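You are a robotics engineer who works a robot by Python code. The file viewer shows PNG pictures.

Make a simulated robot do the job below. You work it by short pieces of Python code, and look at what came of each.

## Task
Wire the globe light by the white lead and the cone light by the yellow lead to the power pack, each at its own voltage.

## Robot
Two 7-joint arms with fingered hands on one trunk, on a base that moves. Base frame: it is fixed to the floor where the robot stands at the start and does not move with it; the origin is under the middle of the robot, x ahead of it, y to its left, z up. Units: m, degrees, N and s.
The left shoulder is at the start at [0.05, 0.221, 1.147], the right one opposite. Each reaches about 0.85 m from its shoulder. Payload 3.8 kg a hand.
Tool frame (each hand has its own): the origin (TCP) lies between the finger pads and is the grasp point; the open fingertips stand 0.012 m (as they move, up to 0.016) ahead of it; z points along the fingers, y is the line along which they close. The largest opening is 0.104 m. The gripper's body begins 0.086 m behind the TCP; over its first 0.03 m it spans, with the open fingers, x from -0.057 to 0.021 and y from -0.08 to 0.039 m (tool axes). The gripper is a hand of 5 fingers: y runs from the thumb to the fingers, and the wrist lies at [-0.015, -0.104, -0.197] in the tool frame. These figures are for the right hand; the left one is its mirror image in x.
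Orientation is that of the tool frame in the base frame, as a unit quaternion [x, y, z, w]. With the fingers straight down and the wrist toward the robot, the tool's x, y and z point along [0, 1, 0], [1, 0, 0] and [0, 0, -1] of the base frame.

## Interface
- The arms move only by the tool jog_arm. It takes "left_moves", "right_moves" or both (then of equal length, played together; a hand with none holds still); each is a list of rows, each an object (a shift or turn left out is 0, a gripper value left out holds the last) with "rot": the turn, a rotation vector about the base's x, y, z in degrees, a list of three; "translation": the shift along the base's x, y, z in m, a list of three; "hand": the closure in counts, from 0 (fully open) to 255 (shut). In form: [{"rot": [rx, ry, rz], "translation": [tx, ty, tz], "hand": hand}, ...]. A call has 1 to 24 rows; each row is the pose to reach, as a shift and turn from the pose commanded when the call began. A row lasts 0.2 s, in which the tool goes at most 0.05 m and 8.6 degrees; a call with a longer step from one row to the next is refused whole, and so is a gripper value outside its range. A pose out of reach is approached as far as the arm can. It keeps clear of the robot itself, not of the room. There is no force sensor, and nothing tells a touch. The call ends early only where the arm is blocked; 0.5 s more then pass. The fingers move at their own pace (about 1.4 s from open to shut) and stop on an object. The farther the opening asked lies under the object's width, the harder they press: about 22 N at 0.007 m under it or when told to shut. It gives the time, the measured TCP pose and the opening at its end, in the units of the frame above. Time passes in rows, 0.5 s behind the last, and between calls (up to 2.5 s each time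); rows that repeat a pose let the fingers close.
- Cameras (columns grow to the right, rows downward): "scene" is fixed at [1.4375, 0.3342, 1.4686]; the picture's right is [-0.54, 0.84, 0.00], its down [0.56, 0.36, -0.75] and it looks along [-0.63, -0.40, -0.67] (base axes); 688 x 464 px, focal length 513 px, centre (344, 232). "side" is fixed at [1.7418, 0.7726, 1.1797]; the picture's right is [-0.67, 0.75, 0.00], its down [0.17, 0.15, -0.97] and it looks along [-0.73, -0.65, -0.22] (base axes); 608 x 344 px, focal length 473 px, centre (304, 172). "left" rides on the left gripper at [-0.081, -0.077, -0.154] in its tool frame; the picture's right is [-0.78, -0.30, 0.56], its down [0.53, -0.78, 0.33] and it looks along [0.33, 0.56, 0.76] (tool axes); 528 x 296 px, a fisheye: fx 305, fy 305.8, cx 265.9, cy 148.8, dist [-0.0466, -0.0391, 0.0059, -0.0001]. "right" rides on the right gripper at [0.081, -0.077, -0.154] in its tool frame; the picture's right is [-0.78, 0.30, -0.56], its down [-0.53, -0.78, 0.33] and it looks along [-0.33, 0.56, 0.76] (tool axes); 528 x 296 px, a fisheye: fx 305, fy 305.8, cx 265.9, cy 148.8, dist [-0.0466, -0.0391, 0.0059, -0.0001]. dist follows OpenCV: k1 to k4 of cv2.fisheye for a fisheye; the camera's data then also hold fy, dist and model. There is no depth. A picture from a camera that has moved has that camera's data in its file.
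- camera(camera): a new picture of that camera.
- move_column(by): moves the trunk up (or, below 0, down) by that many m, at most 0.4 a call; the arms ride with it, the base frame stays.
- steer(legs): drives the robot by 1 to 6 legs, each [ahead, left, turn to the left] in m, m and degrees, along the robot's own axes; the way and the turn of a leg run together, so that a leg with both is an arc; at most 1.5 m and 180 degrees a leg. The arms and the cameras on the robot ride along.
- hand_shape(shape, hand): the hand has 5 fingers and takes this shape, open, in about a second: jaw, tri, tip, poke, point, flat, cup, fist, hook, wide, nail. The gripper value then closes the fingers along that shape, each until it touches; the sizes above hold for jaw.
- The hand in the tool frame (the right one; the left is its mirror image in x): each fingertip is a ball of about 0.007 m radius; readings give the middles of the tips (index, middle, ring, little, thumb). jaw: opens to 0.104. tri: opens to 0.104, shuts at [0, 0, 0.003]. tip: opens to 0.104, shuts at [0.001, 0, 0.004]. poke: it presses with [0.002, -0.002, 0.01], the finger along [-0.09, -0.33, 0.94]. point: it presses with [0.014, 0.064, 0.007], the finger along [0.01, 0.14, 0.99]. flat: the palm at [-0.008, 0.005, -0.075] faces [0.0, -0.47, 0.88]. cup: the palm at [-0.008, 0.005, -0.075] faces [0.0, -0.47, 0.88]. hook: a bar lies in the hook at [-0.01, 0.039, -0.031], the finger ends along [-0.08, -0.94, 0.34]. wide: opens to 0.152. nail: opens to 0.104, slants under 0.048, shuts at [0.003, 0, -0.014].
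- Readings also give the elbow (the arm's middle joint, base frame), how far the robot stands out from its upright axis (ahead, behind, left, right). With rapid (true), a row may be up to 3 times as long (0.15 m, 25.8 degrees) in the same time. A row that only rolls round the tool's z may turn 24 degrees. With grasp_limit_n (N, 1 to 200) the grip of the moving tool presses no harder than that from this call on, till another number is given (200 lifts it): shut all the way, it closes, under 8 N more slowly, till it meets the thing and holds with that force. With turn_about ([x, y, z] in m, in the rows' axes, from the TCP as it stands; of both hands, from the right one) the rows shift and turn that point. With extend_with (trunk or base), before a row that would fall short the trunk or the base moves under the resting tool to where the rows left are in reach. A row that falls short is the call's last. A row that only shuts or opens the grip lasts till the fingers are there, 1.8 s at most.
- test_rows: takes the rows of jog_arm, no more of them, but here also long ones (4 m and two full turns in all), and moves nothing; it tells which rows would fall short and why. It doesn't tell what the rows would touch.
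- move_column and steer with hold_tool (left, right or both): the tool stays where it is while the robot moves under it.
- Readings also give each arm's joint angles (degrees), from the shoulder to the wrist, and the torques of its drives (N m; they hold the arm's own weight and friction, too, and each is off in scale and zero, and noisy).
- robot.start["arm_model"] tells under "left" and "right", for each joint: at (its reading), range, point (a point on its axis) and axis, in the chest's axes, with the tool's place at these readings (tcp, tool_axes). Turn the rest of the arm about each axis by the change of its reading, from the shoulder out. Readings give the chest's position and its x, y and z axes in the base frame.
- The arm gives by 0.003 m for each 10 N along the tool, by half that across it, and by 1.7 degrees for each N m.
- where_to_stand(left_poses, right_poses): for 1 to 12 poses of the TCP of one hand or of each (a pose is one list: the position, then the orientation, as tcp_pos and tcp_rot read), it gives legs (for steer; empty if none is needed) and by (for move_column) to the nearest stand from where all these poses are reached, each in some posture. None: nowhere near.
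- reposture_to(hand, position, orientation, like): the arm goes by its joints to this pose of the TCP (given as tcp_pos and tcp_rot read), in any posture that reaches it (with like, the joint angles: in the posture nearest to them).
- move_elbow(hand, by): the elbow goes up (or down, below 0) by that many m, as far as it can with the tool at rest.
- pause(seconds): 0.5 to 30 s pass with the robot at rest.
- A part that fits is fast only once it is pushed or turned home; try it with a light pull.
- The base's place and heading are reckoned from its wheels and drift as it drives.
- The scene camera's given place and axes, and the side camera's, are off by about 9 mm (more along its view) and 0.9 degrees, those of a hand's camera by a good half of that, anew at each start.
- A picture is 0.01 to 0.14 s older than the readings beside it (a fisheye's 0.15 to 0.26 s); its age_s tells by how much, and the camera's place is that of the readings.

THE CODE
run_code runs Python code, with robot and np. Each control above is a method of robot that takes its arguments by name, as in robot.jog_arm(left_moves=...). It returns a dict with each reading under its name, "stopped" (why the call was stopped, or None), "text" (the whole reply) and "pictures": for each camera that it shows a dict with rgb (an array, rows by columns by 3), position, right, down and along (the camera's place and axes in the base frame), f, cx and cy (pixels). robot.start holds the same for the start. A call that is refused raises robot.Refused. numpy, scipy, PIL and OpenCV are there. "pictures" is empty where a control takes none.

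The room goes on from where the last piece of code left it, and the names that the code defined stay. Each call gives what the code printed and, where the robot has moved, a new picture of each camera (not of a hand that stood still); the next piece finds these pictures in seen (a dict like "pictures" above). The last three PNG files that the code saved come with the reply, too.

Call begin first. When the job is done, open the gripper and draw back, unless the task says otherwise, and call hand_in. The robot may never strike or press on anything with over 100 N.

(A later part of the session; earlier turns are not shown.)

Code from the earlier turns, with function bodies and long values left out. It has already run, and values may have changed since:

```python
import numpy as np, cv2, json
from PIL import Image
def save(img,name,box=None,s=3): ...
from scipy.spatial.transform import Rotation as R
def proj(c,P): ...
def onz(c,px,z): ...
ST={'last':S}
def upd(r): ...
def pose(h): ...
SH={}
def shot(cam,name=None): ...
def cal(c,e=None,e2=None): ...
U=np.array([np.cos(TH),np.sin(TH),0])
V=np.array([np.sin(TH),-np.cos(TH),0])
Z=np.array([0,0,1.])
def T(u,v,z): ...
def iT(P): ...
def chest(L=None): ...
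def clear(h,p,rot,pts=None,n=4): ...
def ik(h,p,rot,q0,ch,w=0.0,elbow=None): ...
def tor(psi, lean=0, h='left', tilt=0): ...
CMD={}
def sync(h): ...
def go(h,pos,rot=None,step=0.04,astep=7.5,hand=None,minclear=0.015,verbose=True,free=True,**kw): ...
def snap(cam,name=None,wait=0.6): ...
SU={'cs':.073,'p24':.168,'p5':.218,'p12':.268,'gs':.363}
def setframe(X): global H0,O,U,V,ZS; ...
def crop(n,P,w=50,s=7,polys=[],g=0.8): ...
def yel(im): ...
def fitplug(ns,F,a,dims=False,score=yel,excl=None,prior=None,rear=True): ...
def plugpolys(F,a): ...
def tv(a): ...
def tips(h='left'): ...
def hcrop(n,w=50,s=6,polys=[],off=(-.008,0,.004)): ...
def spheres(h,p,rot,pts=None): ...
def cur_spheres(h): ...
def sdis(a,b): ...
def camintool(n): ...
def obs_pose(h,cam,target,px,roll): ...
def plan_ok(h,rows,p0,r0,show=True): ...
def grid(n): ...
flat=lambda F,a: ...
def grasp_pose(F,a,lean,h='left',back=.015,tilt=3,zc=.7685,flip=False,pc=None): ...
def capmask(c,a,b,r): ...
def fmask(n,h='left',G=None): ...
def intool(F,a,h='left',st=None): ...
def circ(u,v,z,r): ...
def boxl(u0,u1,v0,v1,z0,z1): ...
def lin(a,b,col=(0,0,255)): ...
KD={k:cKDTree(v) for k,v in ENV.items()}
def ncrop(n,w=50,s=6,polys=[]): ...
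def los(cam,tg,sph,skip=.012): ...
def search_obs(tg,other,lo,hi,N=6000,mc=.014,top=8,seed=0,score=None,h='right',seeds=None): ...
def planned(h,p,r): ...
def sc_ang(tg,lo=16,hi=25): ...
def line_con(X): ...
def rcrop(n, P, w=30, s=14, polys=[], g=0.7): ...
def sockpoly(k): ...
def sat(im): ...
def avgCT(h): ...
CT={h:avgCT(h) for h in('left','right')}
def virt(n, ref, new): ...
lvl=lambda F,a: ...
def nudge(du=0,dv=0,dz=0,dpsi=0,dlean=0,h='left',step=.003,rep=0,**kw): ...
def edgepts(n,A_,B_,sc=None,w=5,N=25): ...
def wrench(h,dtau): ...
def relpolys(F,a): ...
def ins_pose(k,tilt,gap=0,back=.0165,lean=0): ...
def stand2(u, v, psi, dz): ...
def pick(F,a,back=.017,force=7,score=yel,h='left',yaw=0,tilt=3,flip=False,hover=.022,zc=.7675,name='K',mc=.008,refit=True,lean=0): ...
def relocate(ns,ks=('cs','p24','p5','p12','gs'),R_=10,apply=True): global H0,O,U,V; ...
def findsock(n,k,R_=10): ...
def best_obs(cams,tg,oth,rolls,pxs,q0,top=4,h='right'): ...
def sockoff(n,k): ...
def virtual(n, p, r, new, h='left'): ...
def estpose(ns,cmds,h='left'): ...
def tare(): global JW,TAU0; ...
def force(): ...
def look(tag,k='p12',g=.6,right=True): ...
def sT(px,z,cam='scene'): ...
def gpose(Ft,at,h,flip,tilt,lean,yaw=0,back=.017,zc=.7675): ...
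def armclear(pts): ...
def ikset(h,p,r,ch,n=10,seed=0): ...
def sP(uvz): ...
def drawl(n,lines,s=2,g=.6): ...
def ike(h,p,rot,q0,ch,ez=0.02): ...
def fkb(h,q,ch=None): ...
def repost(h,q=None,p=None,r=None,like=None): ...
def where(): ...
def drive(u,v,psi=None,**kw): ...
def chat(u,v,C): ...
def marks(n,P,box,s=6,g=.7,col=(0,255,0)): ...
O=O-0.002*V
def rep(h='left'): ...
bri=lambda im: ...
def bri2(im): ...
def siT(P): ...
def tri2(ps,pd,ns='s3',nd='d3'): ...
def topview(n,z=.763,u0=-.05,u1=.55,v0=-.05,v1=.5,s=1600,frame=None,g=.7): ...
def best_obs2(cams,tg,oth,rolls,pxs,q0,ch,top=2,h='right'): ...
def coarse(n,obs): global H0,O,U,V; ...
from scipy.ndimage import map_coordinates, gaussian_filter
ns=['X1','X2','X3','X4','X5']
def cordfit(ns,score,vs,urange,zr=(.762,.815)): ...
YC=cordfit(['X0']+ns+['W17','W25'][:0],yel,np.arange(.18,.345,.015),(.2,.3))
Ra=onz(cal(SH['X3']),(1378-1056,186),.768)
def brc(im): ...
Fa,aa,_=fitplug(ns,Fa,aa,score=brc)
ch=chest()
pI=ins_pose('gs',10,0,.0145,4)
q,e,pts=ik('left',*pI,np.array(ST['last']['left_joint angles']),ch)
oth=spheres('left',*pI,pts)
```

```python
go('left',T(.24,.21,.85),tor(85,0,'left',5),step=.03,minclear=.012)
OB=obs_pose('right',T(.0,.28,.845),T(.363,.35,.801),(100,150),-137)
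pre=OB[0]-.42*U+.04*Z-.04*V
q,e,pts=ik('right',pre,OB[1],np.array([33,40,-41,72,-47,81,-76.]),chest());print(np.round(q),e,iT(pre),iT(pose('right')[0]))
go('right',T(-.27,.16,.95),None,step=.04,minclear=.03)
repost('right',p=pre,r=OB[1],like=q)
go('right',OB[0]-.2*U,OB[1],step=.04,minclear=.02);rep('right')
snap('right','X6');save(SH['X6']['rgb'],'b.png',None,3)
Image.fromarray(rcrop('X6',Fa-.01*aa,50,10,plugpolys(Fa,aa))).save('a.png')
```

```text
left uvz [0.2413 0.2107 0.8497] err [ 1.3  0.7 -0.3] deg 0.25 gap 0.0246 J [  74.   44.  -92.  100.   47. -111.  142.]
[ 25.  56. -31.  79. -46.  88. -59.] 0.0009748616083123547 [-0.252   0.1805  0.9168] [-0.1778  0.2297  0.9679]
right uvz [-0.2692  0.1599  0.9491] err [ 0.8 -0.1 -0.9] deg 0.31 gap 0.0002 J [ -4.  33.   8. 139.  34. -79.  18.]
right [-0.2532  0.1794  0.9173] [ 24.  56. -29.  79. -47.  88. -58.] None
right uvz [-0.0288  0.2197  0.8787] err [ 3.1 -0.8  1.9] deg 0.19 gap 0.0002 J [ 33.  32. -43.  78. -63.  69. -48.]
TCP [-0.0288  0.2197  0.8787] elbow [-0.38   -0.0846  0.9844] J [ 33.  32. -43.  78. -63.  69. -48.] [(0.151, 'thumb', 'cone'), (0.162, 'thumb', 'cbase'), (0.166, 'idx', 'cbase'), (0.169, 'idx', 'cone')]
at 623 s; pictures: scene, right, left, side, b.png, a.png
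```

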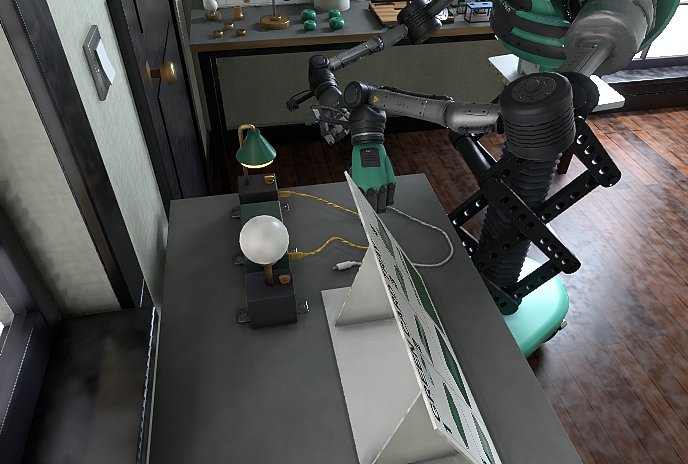

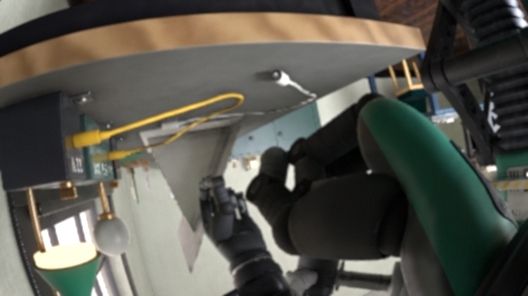

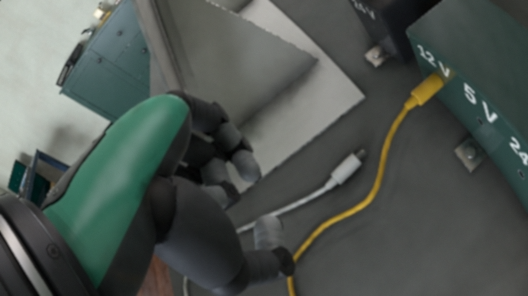

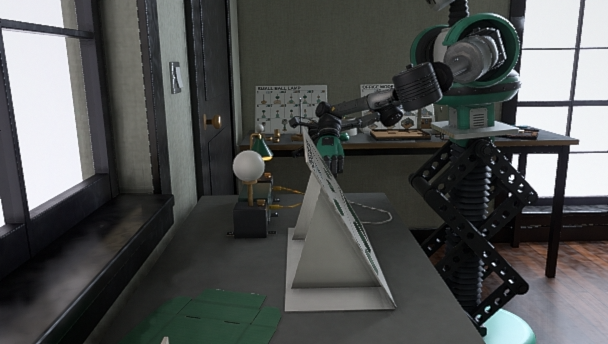

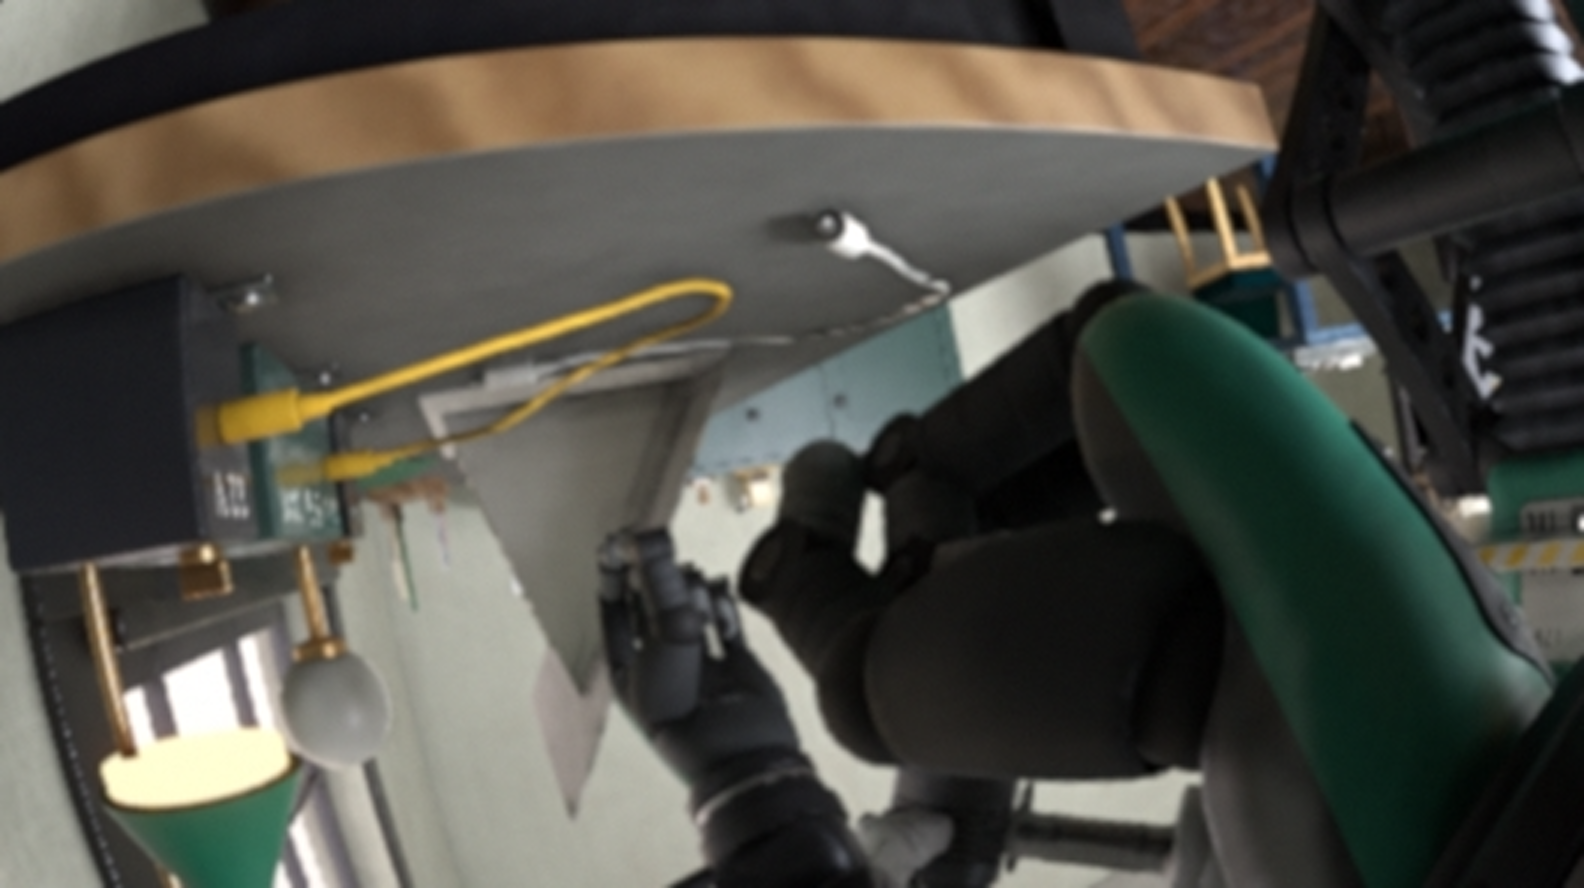

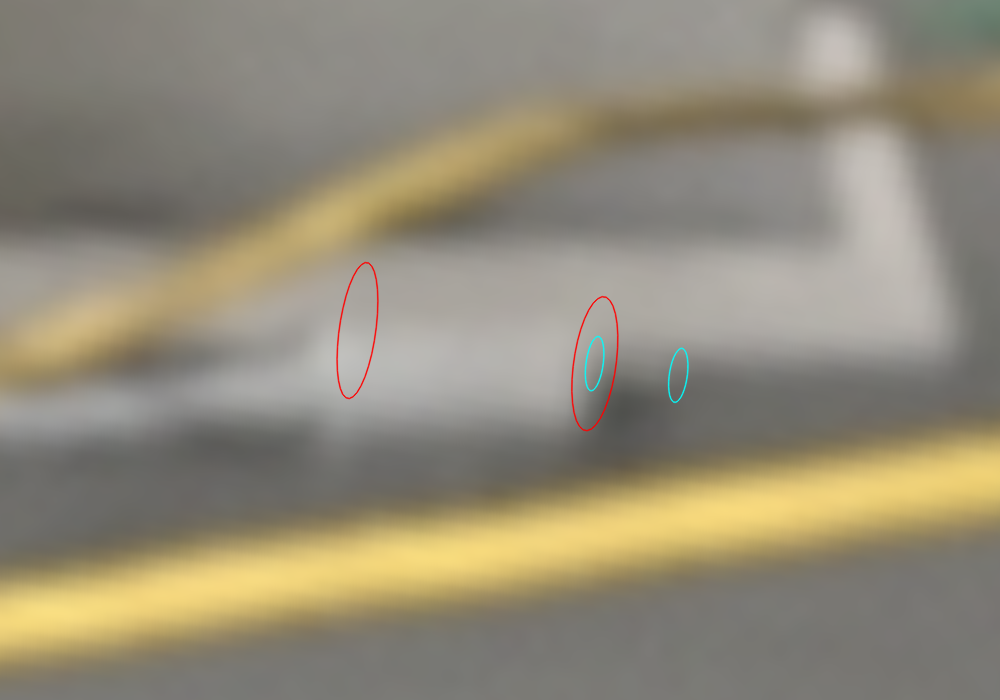

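```python
flat2=lambda F,a:np.array([(F[2]-.7678)*20000,(a[2]-.0)*1000])
Fa,aa,_=fitplug(ns,Fa,aa,score=brc,prior=flat2);print(iT(Fa),tv(aa))
gp,gr=gpose(iT(Fa),tv(aa)*[1,1,0],'left',False,3,3,0,.0165)
print(iT(gp),planned('left',gp,gr).shape,sdis(planned('left',gp,gr),cur_spheres('right')))
go('left',gp+.045*Z+.010*U,gr,step=.02,hand=200,minclear=.008);snap('left','X7')
go('left',gp+.017*Z+.010*U,gr,step=.008,minclear=None);snap('left','X8')
go('left',gp+.017*Z,gr,step=.004,minclear=None);snap('left','X9');shot('right','X10')
Image.fromarray(np.hstack([crop(n,Fa-.01*aa,50,6,plugpolys(Fa,aa)) for n in('X7','X8','X9')])).save('a.png')
Image.fromarray(rcrop('X10',Fa-.01*aa+.01*Z,50,8,plugpolys(Fa,aa))).save('b.png')
```

```text
[0.2798 0.264  0.7678] [ 0.1765  0.9843 -0.0001]
planned [ 66.  36. -91.  74.  47. -99. 148.] 0.0 [(-0.0, 'idx', 'table'), (0.002, 'thumb', 'table'), (0.003, 'curl', 'table'), (0.02, 'idx', 'board')]
planned [ 66.  36. -91.  74.  47. -99. 148.] 0.0 [(-0.0, 'idx', 'table'), (0.002, 'thumb', 'table'), (0.003, 'curl', 'table'), (0.02, 'idx', 'board')]
[0.2779 0.2462 0.752 ] (83, 4) 0.1293140124444261
left uvz [0.2858 0.2471 0.7965] err [-2.2  0.9 -0.5] deg 0.33 gap 0.0222 J [  70.   40.  -90.   81.   48. -103.  147.]
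left uvz [0.2885 0.2451 0.7685] err [ 0.6 -1.  -0.5] deg 0.32 gap 0.0222 J [  68.   38.  -91.   77.   47. -100.  147.]
left uvz [0.2782 0.246  0.7689] err [ 0.3 -0.2 -0.1] deg 0.34 gap 0.0222 J [  68.   38.  -90.   77.   47. -101.  147.]
X7 box 252 173 s 6
X8 box 232 166 s 6
X9 box 231 150 s 6
at 628 s; pictures: scene, left, side, a.png, b.png
```

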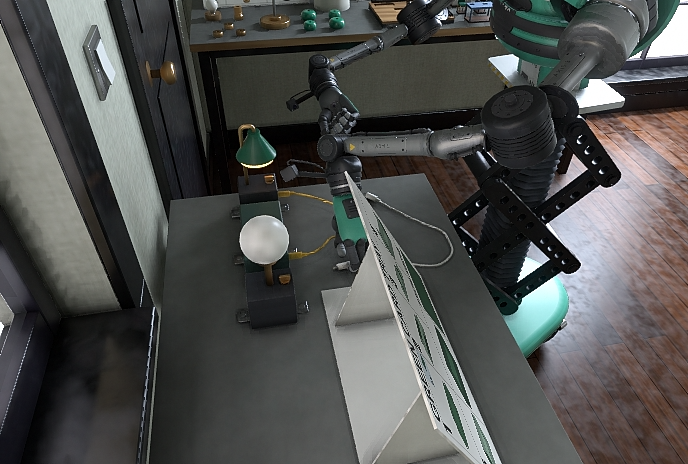

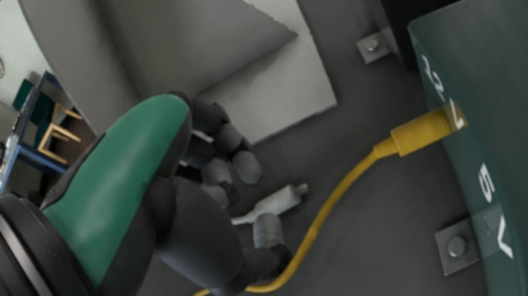

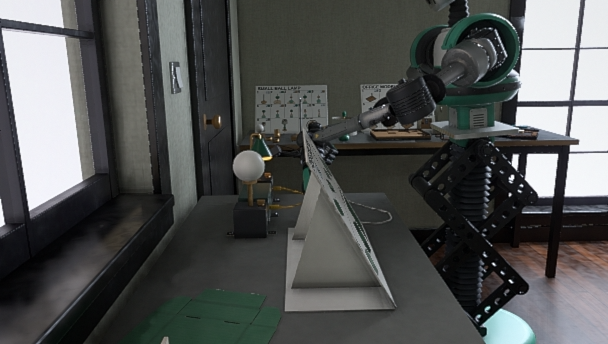

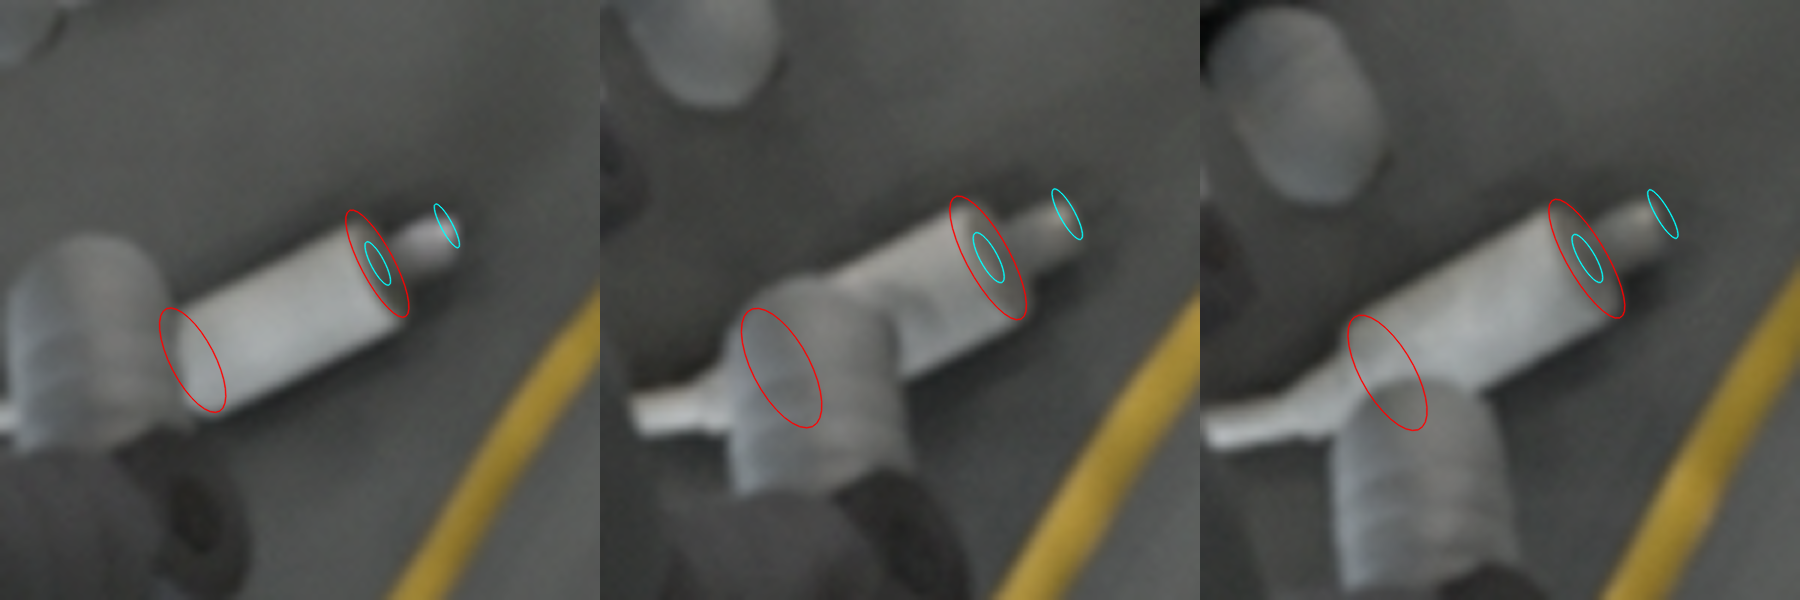

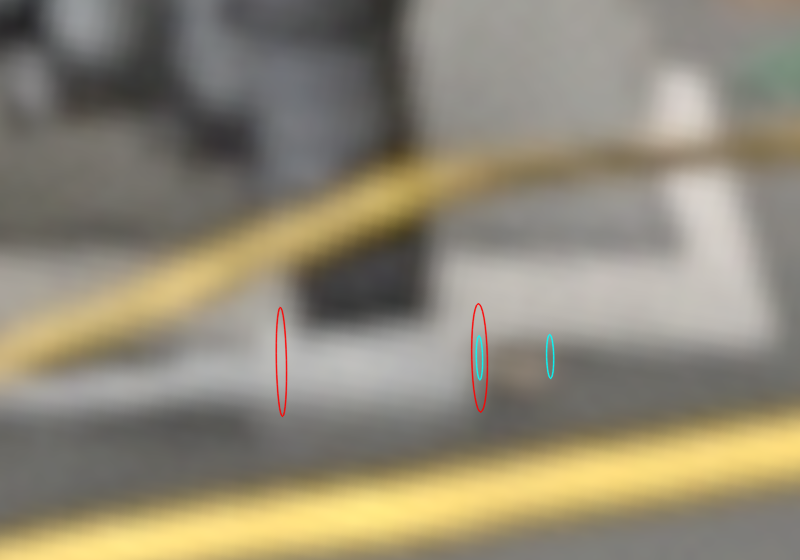

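```python
gp=gp-.0012*aa
go('left',gp+[0,0,.004],gr,step=.004,minclear=None,verbose=False);snap('left','X11');tare()
go('left',gp+[0,0,-.0005],gr,step=.002,minclear=None,free=False);print(tips('left')[1].ravel());snap('left','X12');print(force())
r=upd(robot.jog_arm(left_moves=[{'hand':255}]*2,grasp_limit_n=5));snap('left','X13');print(ST['last']['left_finger_gap'],tips('left')[0].ravel())
go('left',gp+[0,0,.010],gr,step=.004,minclear=None,verbose=False)
r=upd(robot.jog_arm(left_moves=[{'hand':255}]*2,grasp_limit_n=7));snap('left','X14');print(ST['last']['left_finger_gap'],tips('left')[0].ravel())
save(np.hstack([ncrop(n) for n in('X12','X13','X14')]),'b.png',None,1)
```

```text
left uvz [0.2777 0.2468 0.7534] err [-0.   1.8  1.9] deg 0.21 gap 0.0222 J [ 66.  36. -91.  74.  46. -99. 148.]
[0.2973 0.2452 0.7673 0.259  0.2515 0.7685]
[-0.4  0.4 -4. ]
0.0063 [-0.0037  0.0092 -0.0124 -0.0033 -0.013  -0.0161]
0.005 [-0.0037  0.0092 -0.0124 -0.0025 -0.0131 -0.0155]
X12 box 217 142 s 6
X13 box 218 141 s 6
X14 box 218 143 s 6
at 636 s; pictures: scene, left, side, b.png
```

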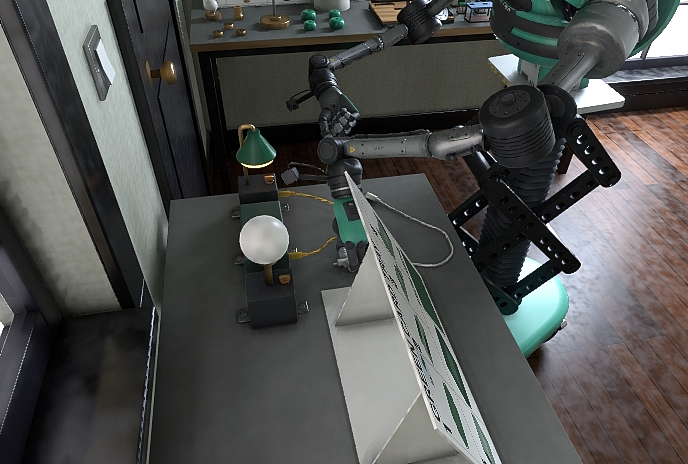

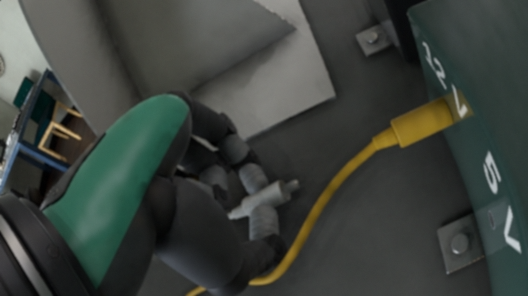

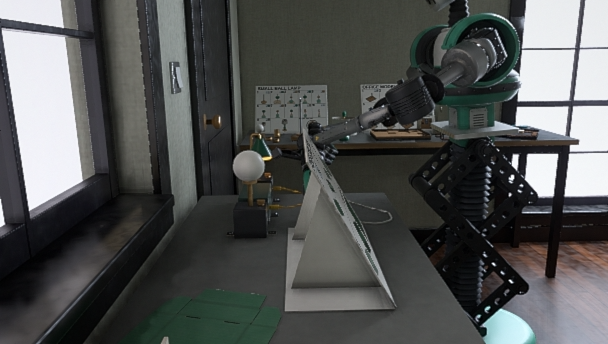

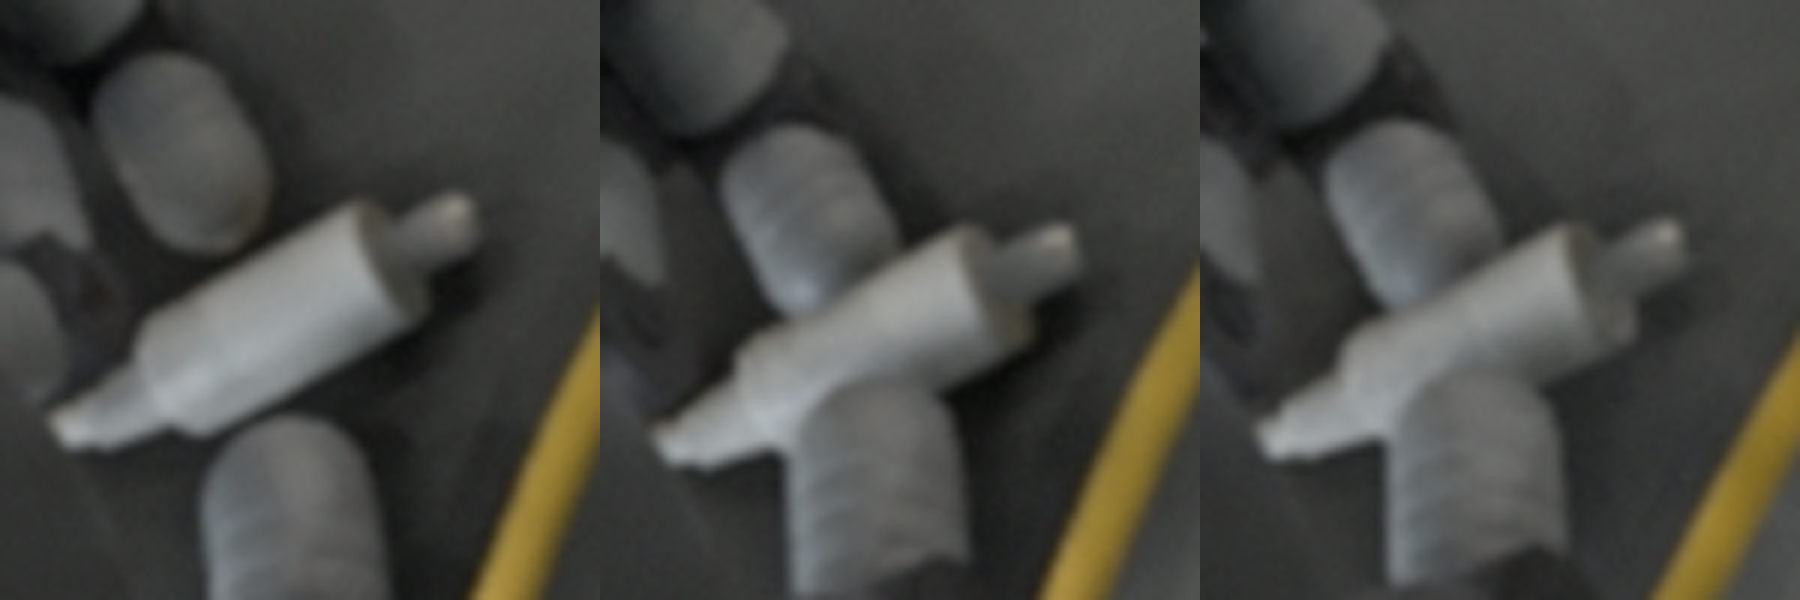

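```python
print(iT(onz(cal(SH['X9']),(299,35),.763)),iT(onz(cal(SH['X14']),(298,31),.763)),iT(onz(cal(SH['X3']),(1372-1056,72),.763)),iT(onz(cal(SH['X4']),(804-528,395-296),.763)),iT(onz(cal(SH['X9']),(338,104),.763)))
d=KD['board'].data;s=d[(abs(d[:,0]-.405)<.004)&(d[:,2]>.77)];print([(round(z,2),round(s[abs(s[:,2]-z)<.006][:,1].max(),3)) for z in np.arange(.78,1.0,.03)],np.unique(np.round(s[:,0],3)))
for tilt in(10,15,18):
  for gap in(.024,.014,.009,0):
    p,r=ins_pose('gs',tilt,gap,.0145,3);print(tilt,gap,iT(p),[c for c in clear('left',p,r,None,12) if c[2]!='table'][:3])
print(np.array(ST['last']['left_fingertips']))
```

```text
[0.4153 0.2945 0.763 ] [0.4112 0.2945 0.763 ] [0.4127 0.2941 0.763 ] [0.4163 0.294  0.763 ] [0.3301 0.3046 0.763 ]
[(np.float64(0.78), np.float64(0.294)), (np.float64(0.81), np.float64(0.285)), (np.float64(0.84), np.float64(0.276)), (np.float64(0.87), np.float64(0.266)), (np.float64(0.9), np.float64(0.259)), (np.float64(0.93), np.float64(0.25)), (np.float64(0.96), np.float64(0.241)), (np.float64(0.99), np.float64(0.247))] [0.404 0.405]
10 0.024 [0.3673 0.3161 0.7881] [(0.004, 'curl', 'board'), (0.019, 'palm', 'board'), (0.026, 'idx', 'gbase')]
10 0.014 [0.3673 0.3261 0.7881] [(0.006, 'curl', 'board'), (0.016, 'idx', 'gbase'), (0.016, 'palm', 'gsw')]
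10 0.009 [0.3673 0.3311 0.7881] [(0.006, 'curl', 'board'), (0.011, 'idx', 'gbase'), (0.011, 'palm', 'gsw')]
10 0 [0.3673 0.3401 0.7881] [(0.002, 'palm', 'gsw'), (0.003, 'idx', 'gbase'), (0.005, 'idx', 'gsw')]
15 0.024 [0.3684 0.3161 0.7885] [(0.006, 'curl', 'board'), (0.024, 'palm', 'board'), (0.026, 'idx', 'gbase')]
15 0.014 [0.3684 0.3261 0.7885] [(0.008, 'curl', 'board'), (0.016, 'palm', 'gsw'), (0.017, 'idx', 'gbase')]
15 0.009 [0.3684 0.3311 0.7885] [(0.008, 'curl', 'board'), (0.011, 'palm', 'gsw'), (0.012, 'idx', 'gbase')]
15 0 [0.3684 0.3401 0.7885] [(0.002, 'palm', 'gsw'), (0.004, 'idx', 'gbase'), (0.005, 'idx', 'gsw')]
18 0.024 [0.369  0.316  0.7888] [(0.007, 'curl', 'board'), (0.025, 'thumb', 'pack'), (0.026, 'palm', 'gsw')]
18 0.014 [0.369  0.326  0.7888] [(0.01, 'curl', 'board'), (0.015, 'thumb', 'pack'), (0.016, 'palm', 'gsw')]
18 0.009 [0.369  0.331  0.7888] [(0.01, 'curl', 'board'), (0.011, 'palm', 'gsw'), (0.011, 'thumb', 'pack')]
18 0 [0.369  0.34   0.7888] [(0.002, 'palm', 'gsw'), (0.003, 'thumb', 'pack'), (0.004, 'idx', 'gbase')]
[[-0.0037  0.0092 -0.0124]
 [ 0.0091 -0.0021 -0.0591]
 [ 0.0247 -0.0041 -0.0649]
 [ 0.037  -0.006  -0.0713]
 [-0.0025 -0.0131 -0.0155]]
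at 636 s; pictures: none, as the robot has not moved
```

```python
pI=ins_pose('gs',12,.021,.0145,3)
go('left',T(.305,.265,.782),tor(96,3,'left',6),step=.008,astep=2,minclear=.004)
go('left',T(.345,.31,.788),pI[1],step=.008,astep=2,minclear=.004)
go('left',*pI,step=.006,astep=2,minclear=.002);rep()
go('right',*OB,step=.03,minclear=.02);rep('right')
snap('left','G0l');shot('right','G0');print(ST['last']['left_finger_gap'])
Image.fromarray(np.hstack([rcrop('G0',T(.363,.34,.801),35,10,sockpoly('gs'),g=.6),cv2.resize(ncrop('G0l'),(490,490))])).save('a.png');save(SH['G0']['rgb'],'b.png',None,3)
```

```text
left uvz [0.3051 0.2662 0.7817] err [ 0.1  1.2 -0.3] deg 0.28 gap 0.005 J [ 70.  38. -93.  75.  45. -99. 142.]
left uvz [0.3448 0.3104 0.7872] err [-0.2  0.4 -0.8] deg 0.09 gap 0.005 J [ 72.  33. -95.  61.  40. -94. 132.]
left uvz [0.3666 0.3189 0.7902] err [-1.1 -0.2  2. ] deg 0.09 gap 0.005 J [ 72.  34. -94.  58.  39. -92. 129.]
TCP [0.3666 0.3189 0.7902] elbow [0.3331 0.0205 1.099 ] J [ 72.  34. -94.  58.  39. -92. 129.] [(0.007, 'curl', 'board'), (0.022, 'palm', 'board'), (0.023, 'palm', 'gsw'), (0.024, 'idx', 'gbase')]
right uvz [0.168  0.2222 0.8746] err [-0.   1.7 -2.2] deg 0.35 gap 0.0002 J [ 42.   7. -54.  65. -73.  55. -42.]
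TCP [0.168  0.2222 0.8746] elbow [-0.2564 -0.0364  0.9779] J [ 42.   7. -54.  65. -73.  55. -42.] [(0.072, 'cam', 'cbase'), (0.088, 'cam', 'cone'), (0.088, 'cam', 'csw'), (0.1, 'thumb', 'cone')]
0.005
G0l box 216 143 s 6
at 646 s; pictures: scene, right, left, side, a.png, b.png
```

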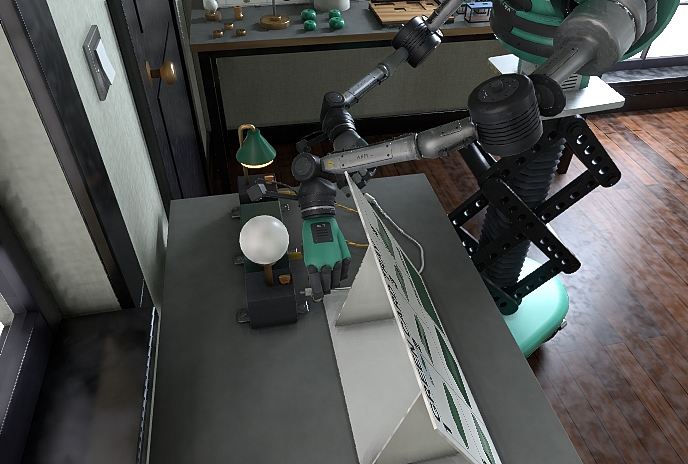

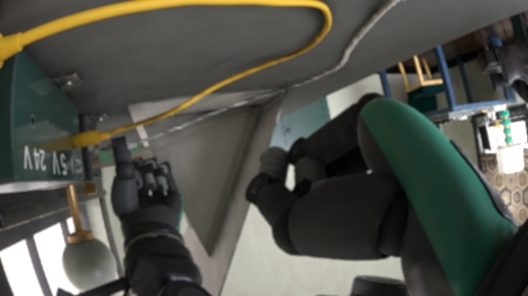

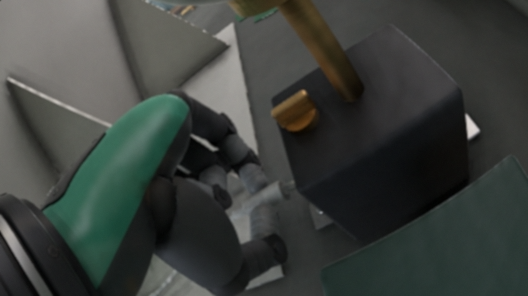

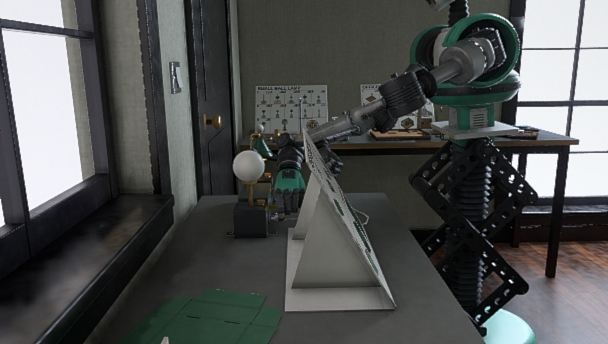

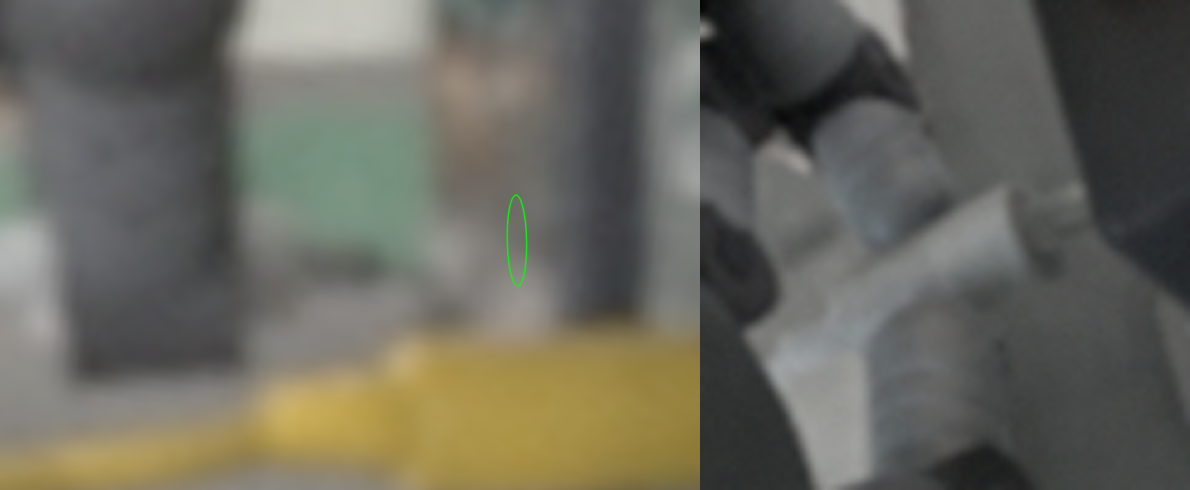

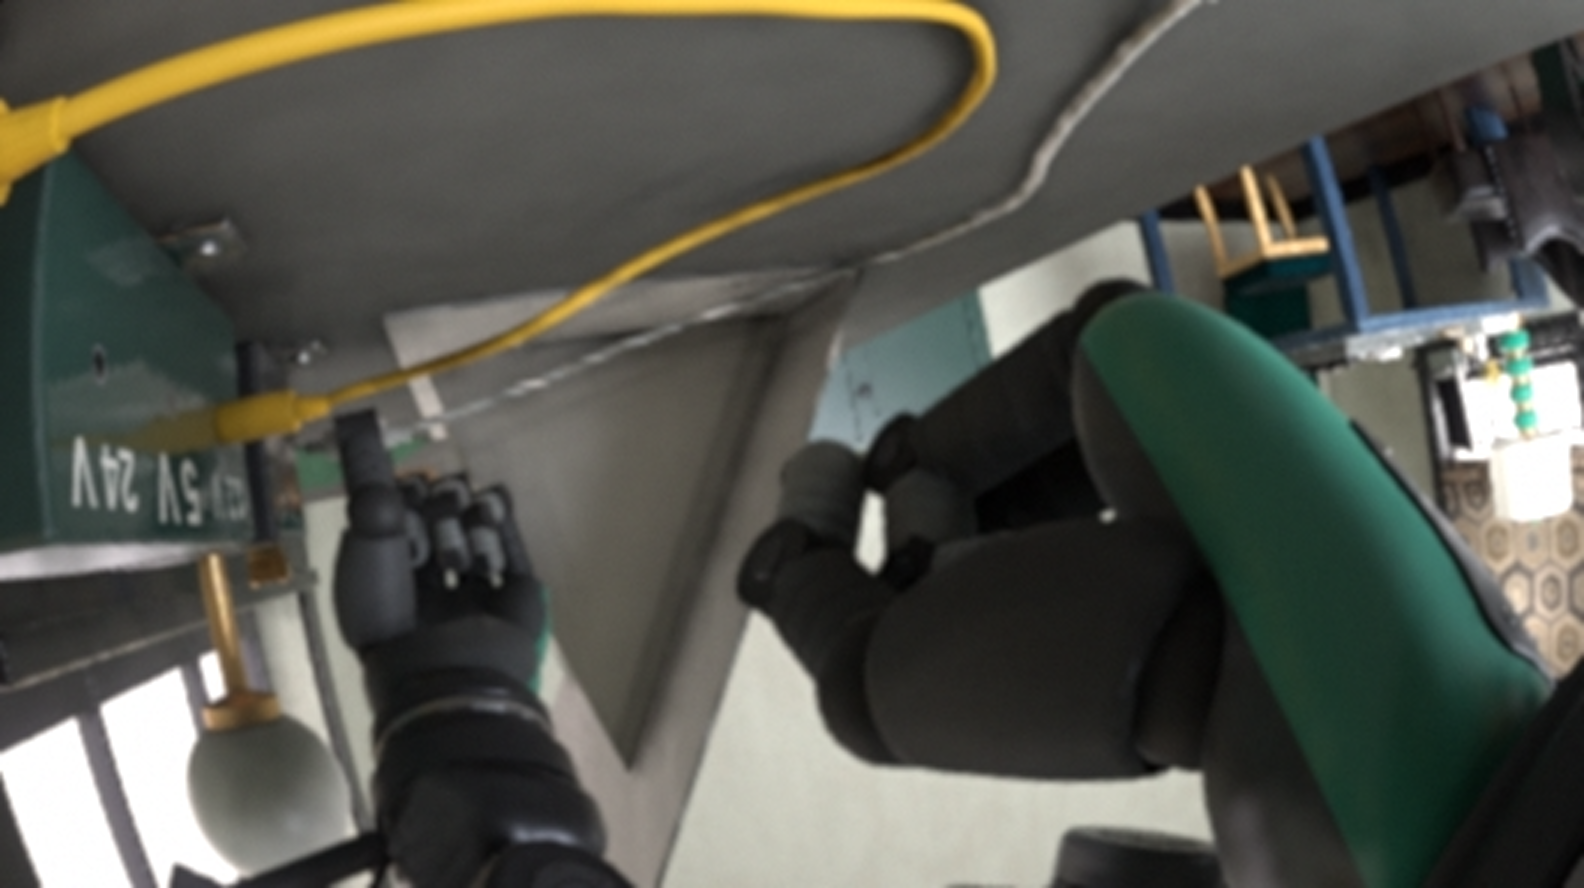

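```python
def stretch(im,lo=2,hi=98):
    a,b=np.percentile(im.mean(2),[lo,hi]);return np.clip((im.astype(float)-a)/(b-a)*255,0,255).astype(np.uint8)
print(sockoff('G0','p24'))
yp=plugpolys(T(.268,.357,ZS),V)
i1=rcrop('G0',T(.268,.34,.801),35,10,yp[:2],g=.6);i2=rcrop('G0',T(.168,.357,.801),17.5,20,sockpoly('p24'),g=.6)
i3=rcrop('G0',T(.363,.335,.801),25,14,[],g=1);i3=np.clip((i3.astype(float)-45)*255/75,0,255).astype(np.uint8)
st=SH['G0l']['state'];p,r=np.array(st['left_tcp_pos']),R.from_quat(st['left_tcp_rot'])
Fh=p+r.apply([-.018,-.0015,-.013]);ah=r.apply([-1,0,.05])
i4=crop('G0l',Fh-.006*ah,35,7,plugpolys(Fh,ah))
Image.fromarray(np.vstack([np.hstack([i1,i2]),np.hstack([i3,i4,np.zeros((490,210,3),np.uint8)])])).save('a.png');print(iT(Fh),tv(ah))
shot('scene','Gs');shot('side','Gd')
Image.fromarray(np.hstack([stretch(cv2.resize(SH['Gs']['rgb'][270:320,280:340],None,fx=12,fy=12,interpolation=cv2.INTER_CUBIC)),stretch(cv2.resize(SH['Gd']['rgb'][190:240,245:305],None,fx=12,fy=12,interpolation=cv2.INTER_CUBIC))])).save('b.png')
```

```text
(array([ 0.0015, -0.0026,  0.0012]), array([4.1167, 1.635 ]), np.float64(5.671796480436277))
G0l box 237 157 s 7
[0.3627 0.3362 0.8035] [0.0274 1.0009 0.0032]
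at 649 s; pictures: a.png, b.png
```

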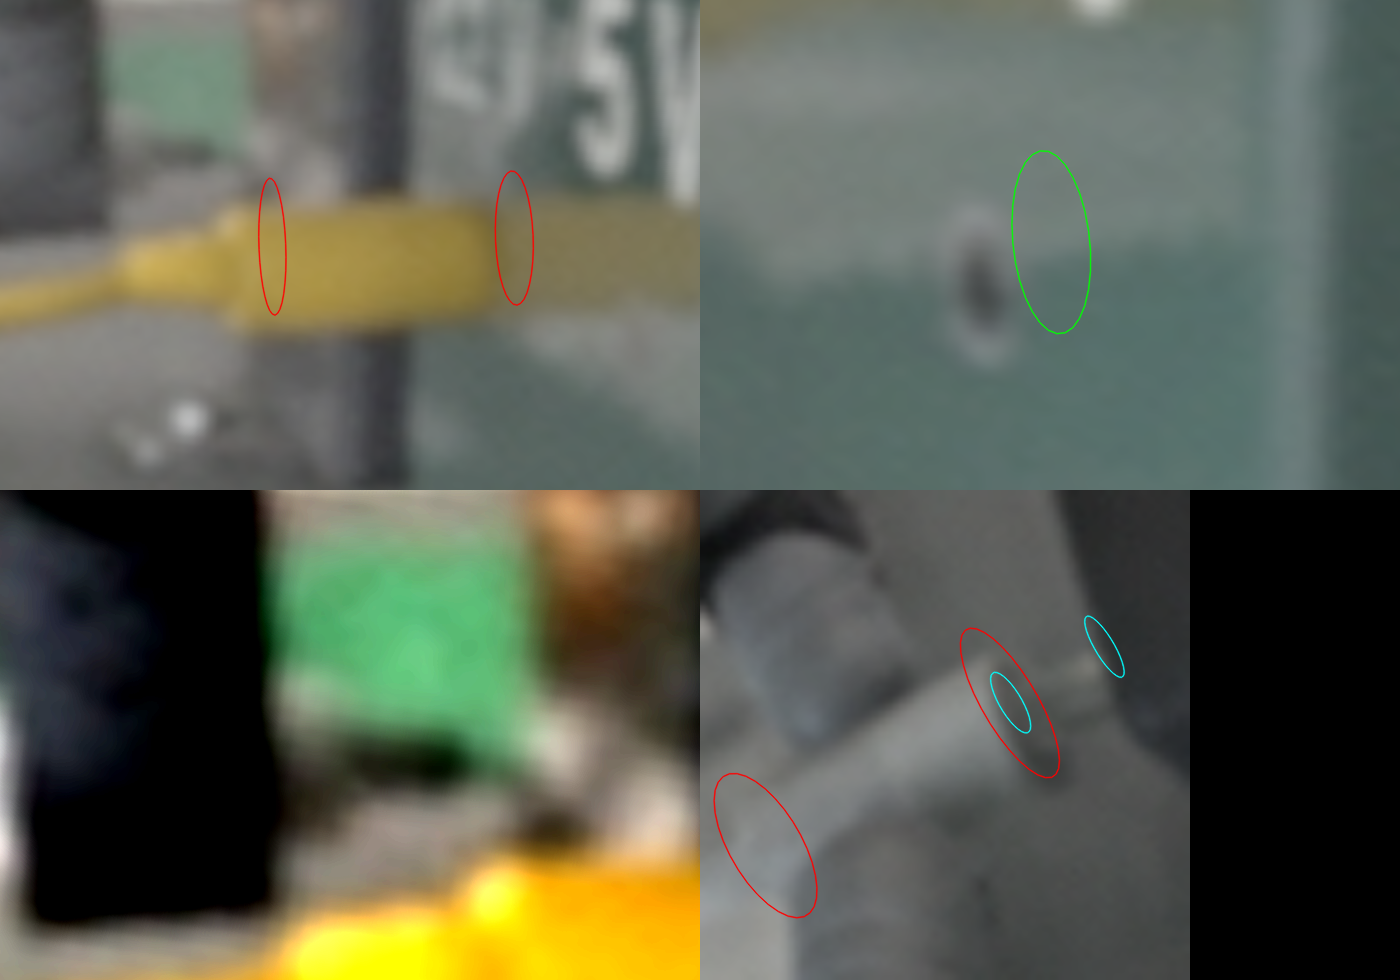

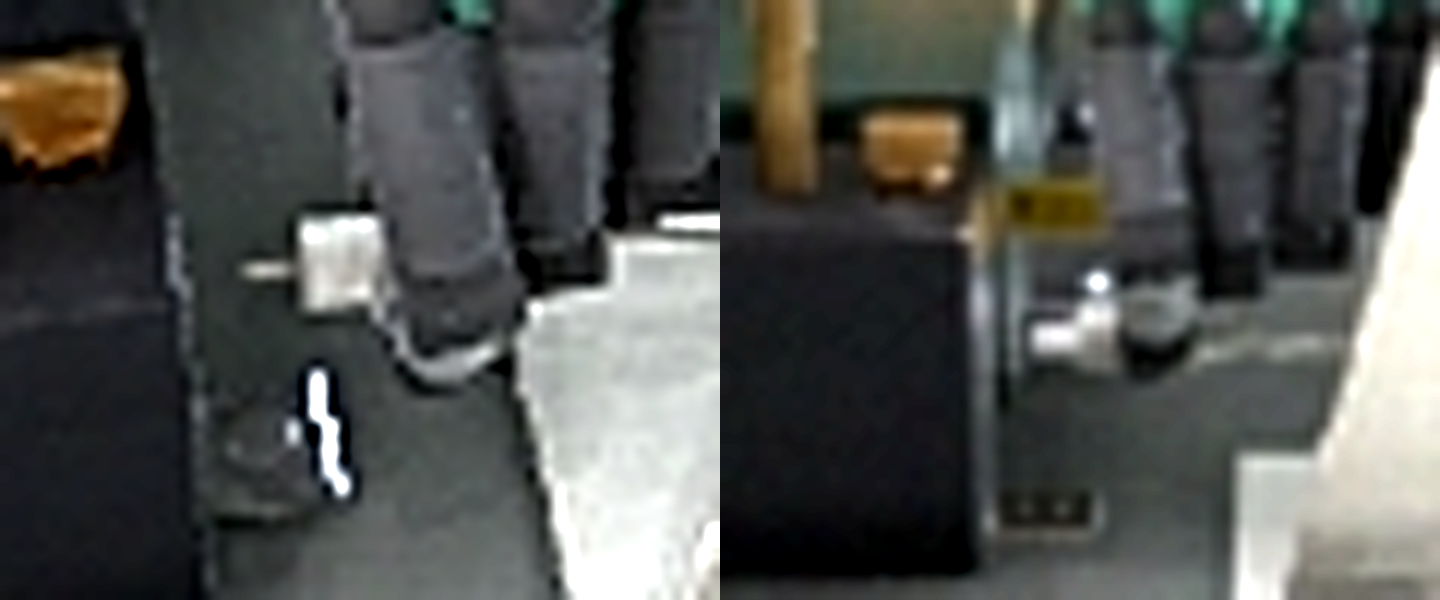

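```python
def lc(n,lo=None,hi=None,box=(222,165,312,235),s=10,polys=None):
    x0,y0,x1,y1=box;im=cv2.resize(SH[n]['rgb'][y0:y1,x0:x1],None,fx=s,fy=s,interpolation=cv2.INTER_CUBIC);im=stretch(im,1,99.5)
    if polys:
        c=cal(SH[n])
        for P,col in polys:
            q=(proj(c,np.array(P))-[x0,y0]+.5)*s-.5;cv2.polylines(im,[np.round(q*16).astype(np.int32)],False,col,1,cv2.LINE_AA,4)
    return im
def toolpose(n):
    # tool pose that goes with the camera's pose in picture n
    c=cal(SH[n]);Mx=np.array([c['right'],c['down'],c['along']]).T;r=R.from_matrix(Mx)*CT['left'][1].inv();return c['position']-r.apply(CT['left'][0]),r
p,r=toolpose('X14')
tp_=lambda F,a:(r.inv().apply(F-p),r.inv().apply(a))
pri=lambda F,a:np.array([(r.inv().apply(F-.015*a-p)[2]+.0135)*20000,(r.inv().apply(a)[2]-.03)*500])
F1,a1,_=fitplug(['X14'],p+r.apply([-.018,-.002,-.013]),r.apply([-1,0,.03]),score=brc,excl={'X14':fmask('X14')},prior=pri);Ft,at=tp_(F1,a1);print(Ft,at)
p2,r2=toolpose('G0l')
Image.fromarray(np.hstack([lc('X14',polys=plugpolys(F1,a1)),lc('G0l',polys=plugpolys(p2+r2.apply(Ft),r2.apply(at)))])).save('a.png')
print(iT(p2),iT(p2+r2.apply(Ft)),tv(r2.apply(at)))
```

```text
[-0.0166 -0.0029 -0.013 ] [-0.997  -0.0707  0.03  ]
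[0.3664 0.3194 0.7885] [0.361  0.3354 0.8015] [-0.0443  0.999   0.0077]
at 649 s; pictures: a.png
```

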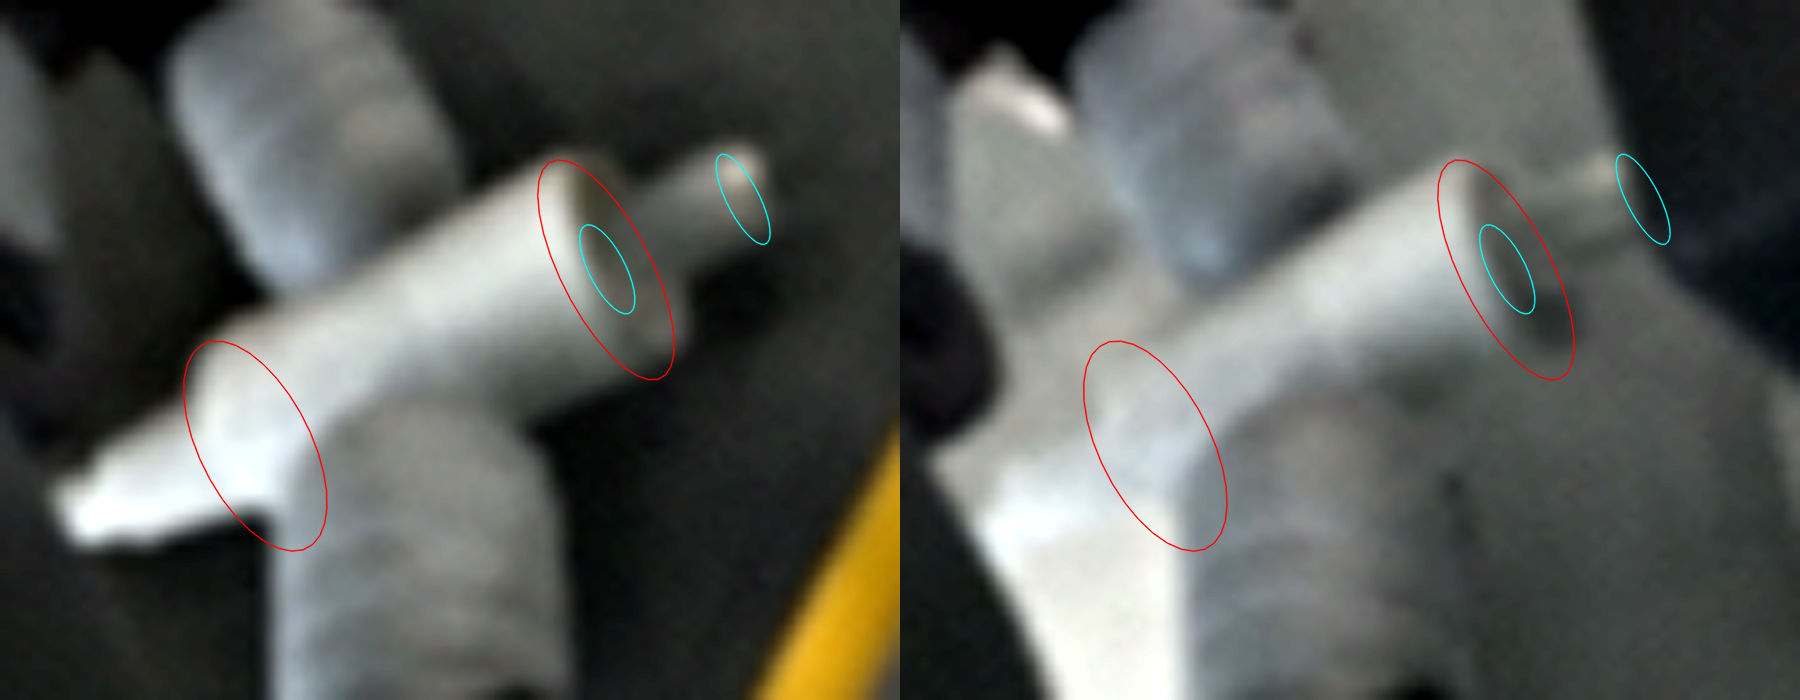

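```python
def boxp(uc):
    a,b=uc-.03,uc+.03;C=lambda *x:T(*x)
    e=lambda A,B:(np.linspace(A,B,12),(0,255,0))
    return [e(C(a,.357,.837),C(b,.357,.837)),e(C(a,.357,.837),C(a,.427,.837)),e(C(a,.357,.837),C(a,.357,.76)),e(C(b,.357,.837),C(b,.427,.837)),e(C(a,.427,.837),C(b,.427,.837)),e(C(a,.427,.837),C(a,.427,.76)),e(C(a,.357,.76),C(a,.427,.76))]
nudge(du=1.0,dv=6,dpsi=3);snap('left','G1l');shot('right','G1')
p2,r2=toolpose('G1l');print(iT(p2),iT(p2+r2.apply(Ft)),tv(r2.apply(at)),iT(CMD['left'][0]))
Image.fromarray(lc('G1l',box=(220,10,500,270),s=5,polys=boxp(.363)+plugpolys(p2+r2.apply(Ft),r2.apply(at))+sockpoly('gs'))).save('a.png')
def rg(n,k='gs',w=25,s=14):
    im=rcrop(n,T(SU[k],.340,.801),w,s,[],g=1);return np.clip((im.astype(float)-35)*255/110,0,255).astype(np.uint8)
Image.fromarray(np.hstack([rg('G0'),rg('G1')])).save('b.png')
```

```text
left uvz [0.3678 0.3244 0.7891] err [-0.6 -0.7  0.3] deg 0.12 gap 0.005 J [ 72.  30. -94.  52.  40. -92. 128.]
[0.3669 0.3255 0.7889] [0.3624 0.3418 0.8019] [0.0082 0.9999 0.0073] [0.3684 0.325  0.7888]
at 651 s; pictures: scene, left, side, a.png, b.png
```

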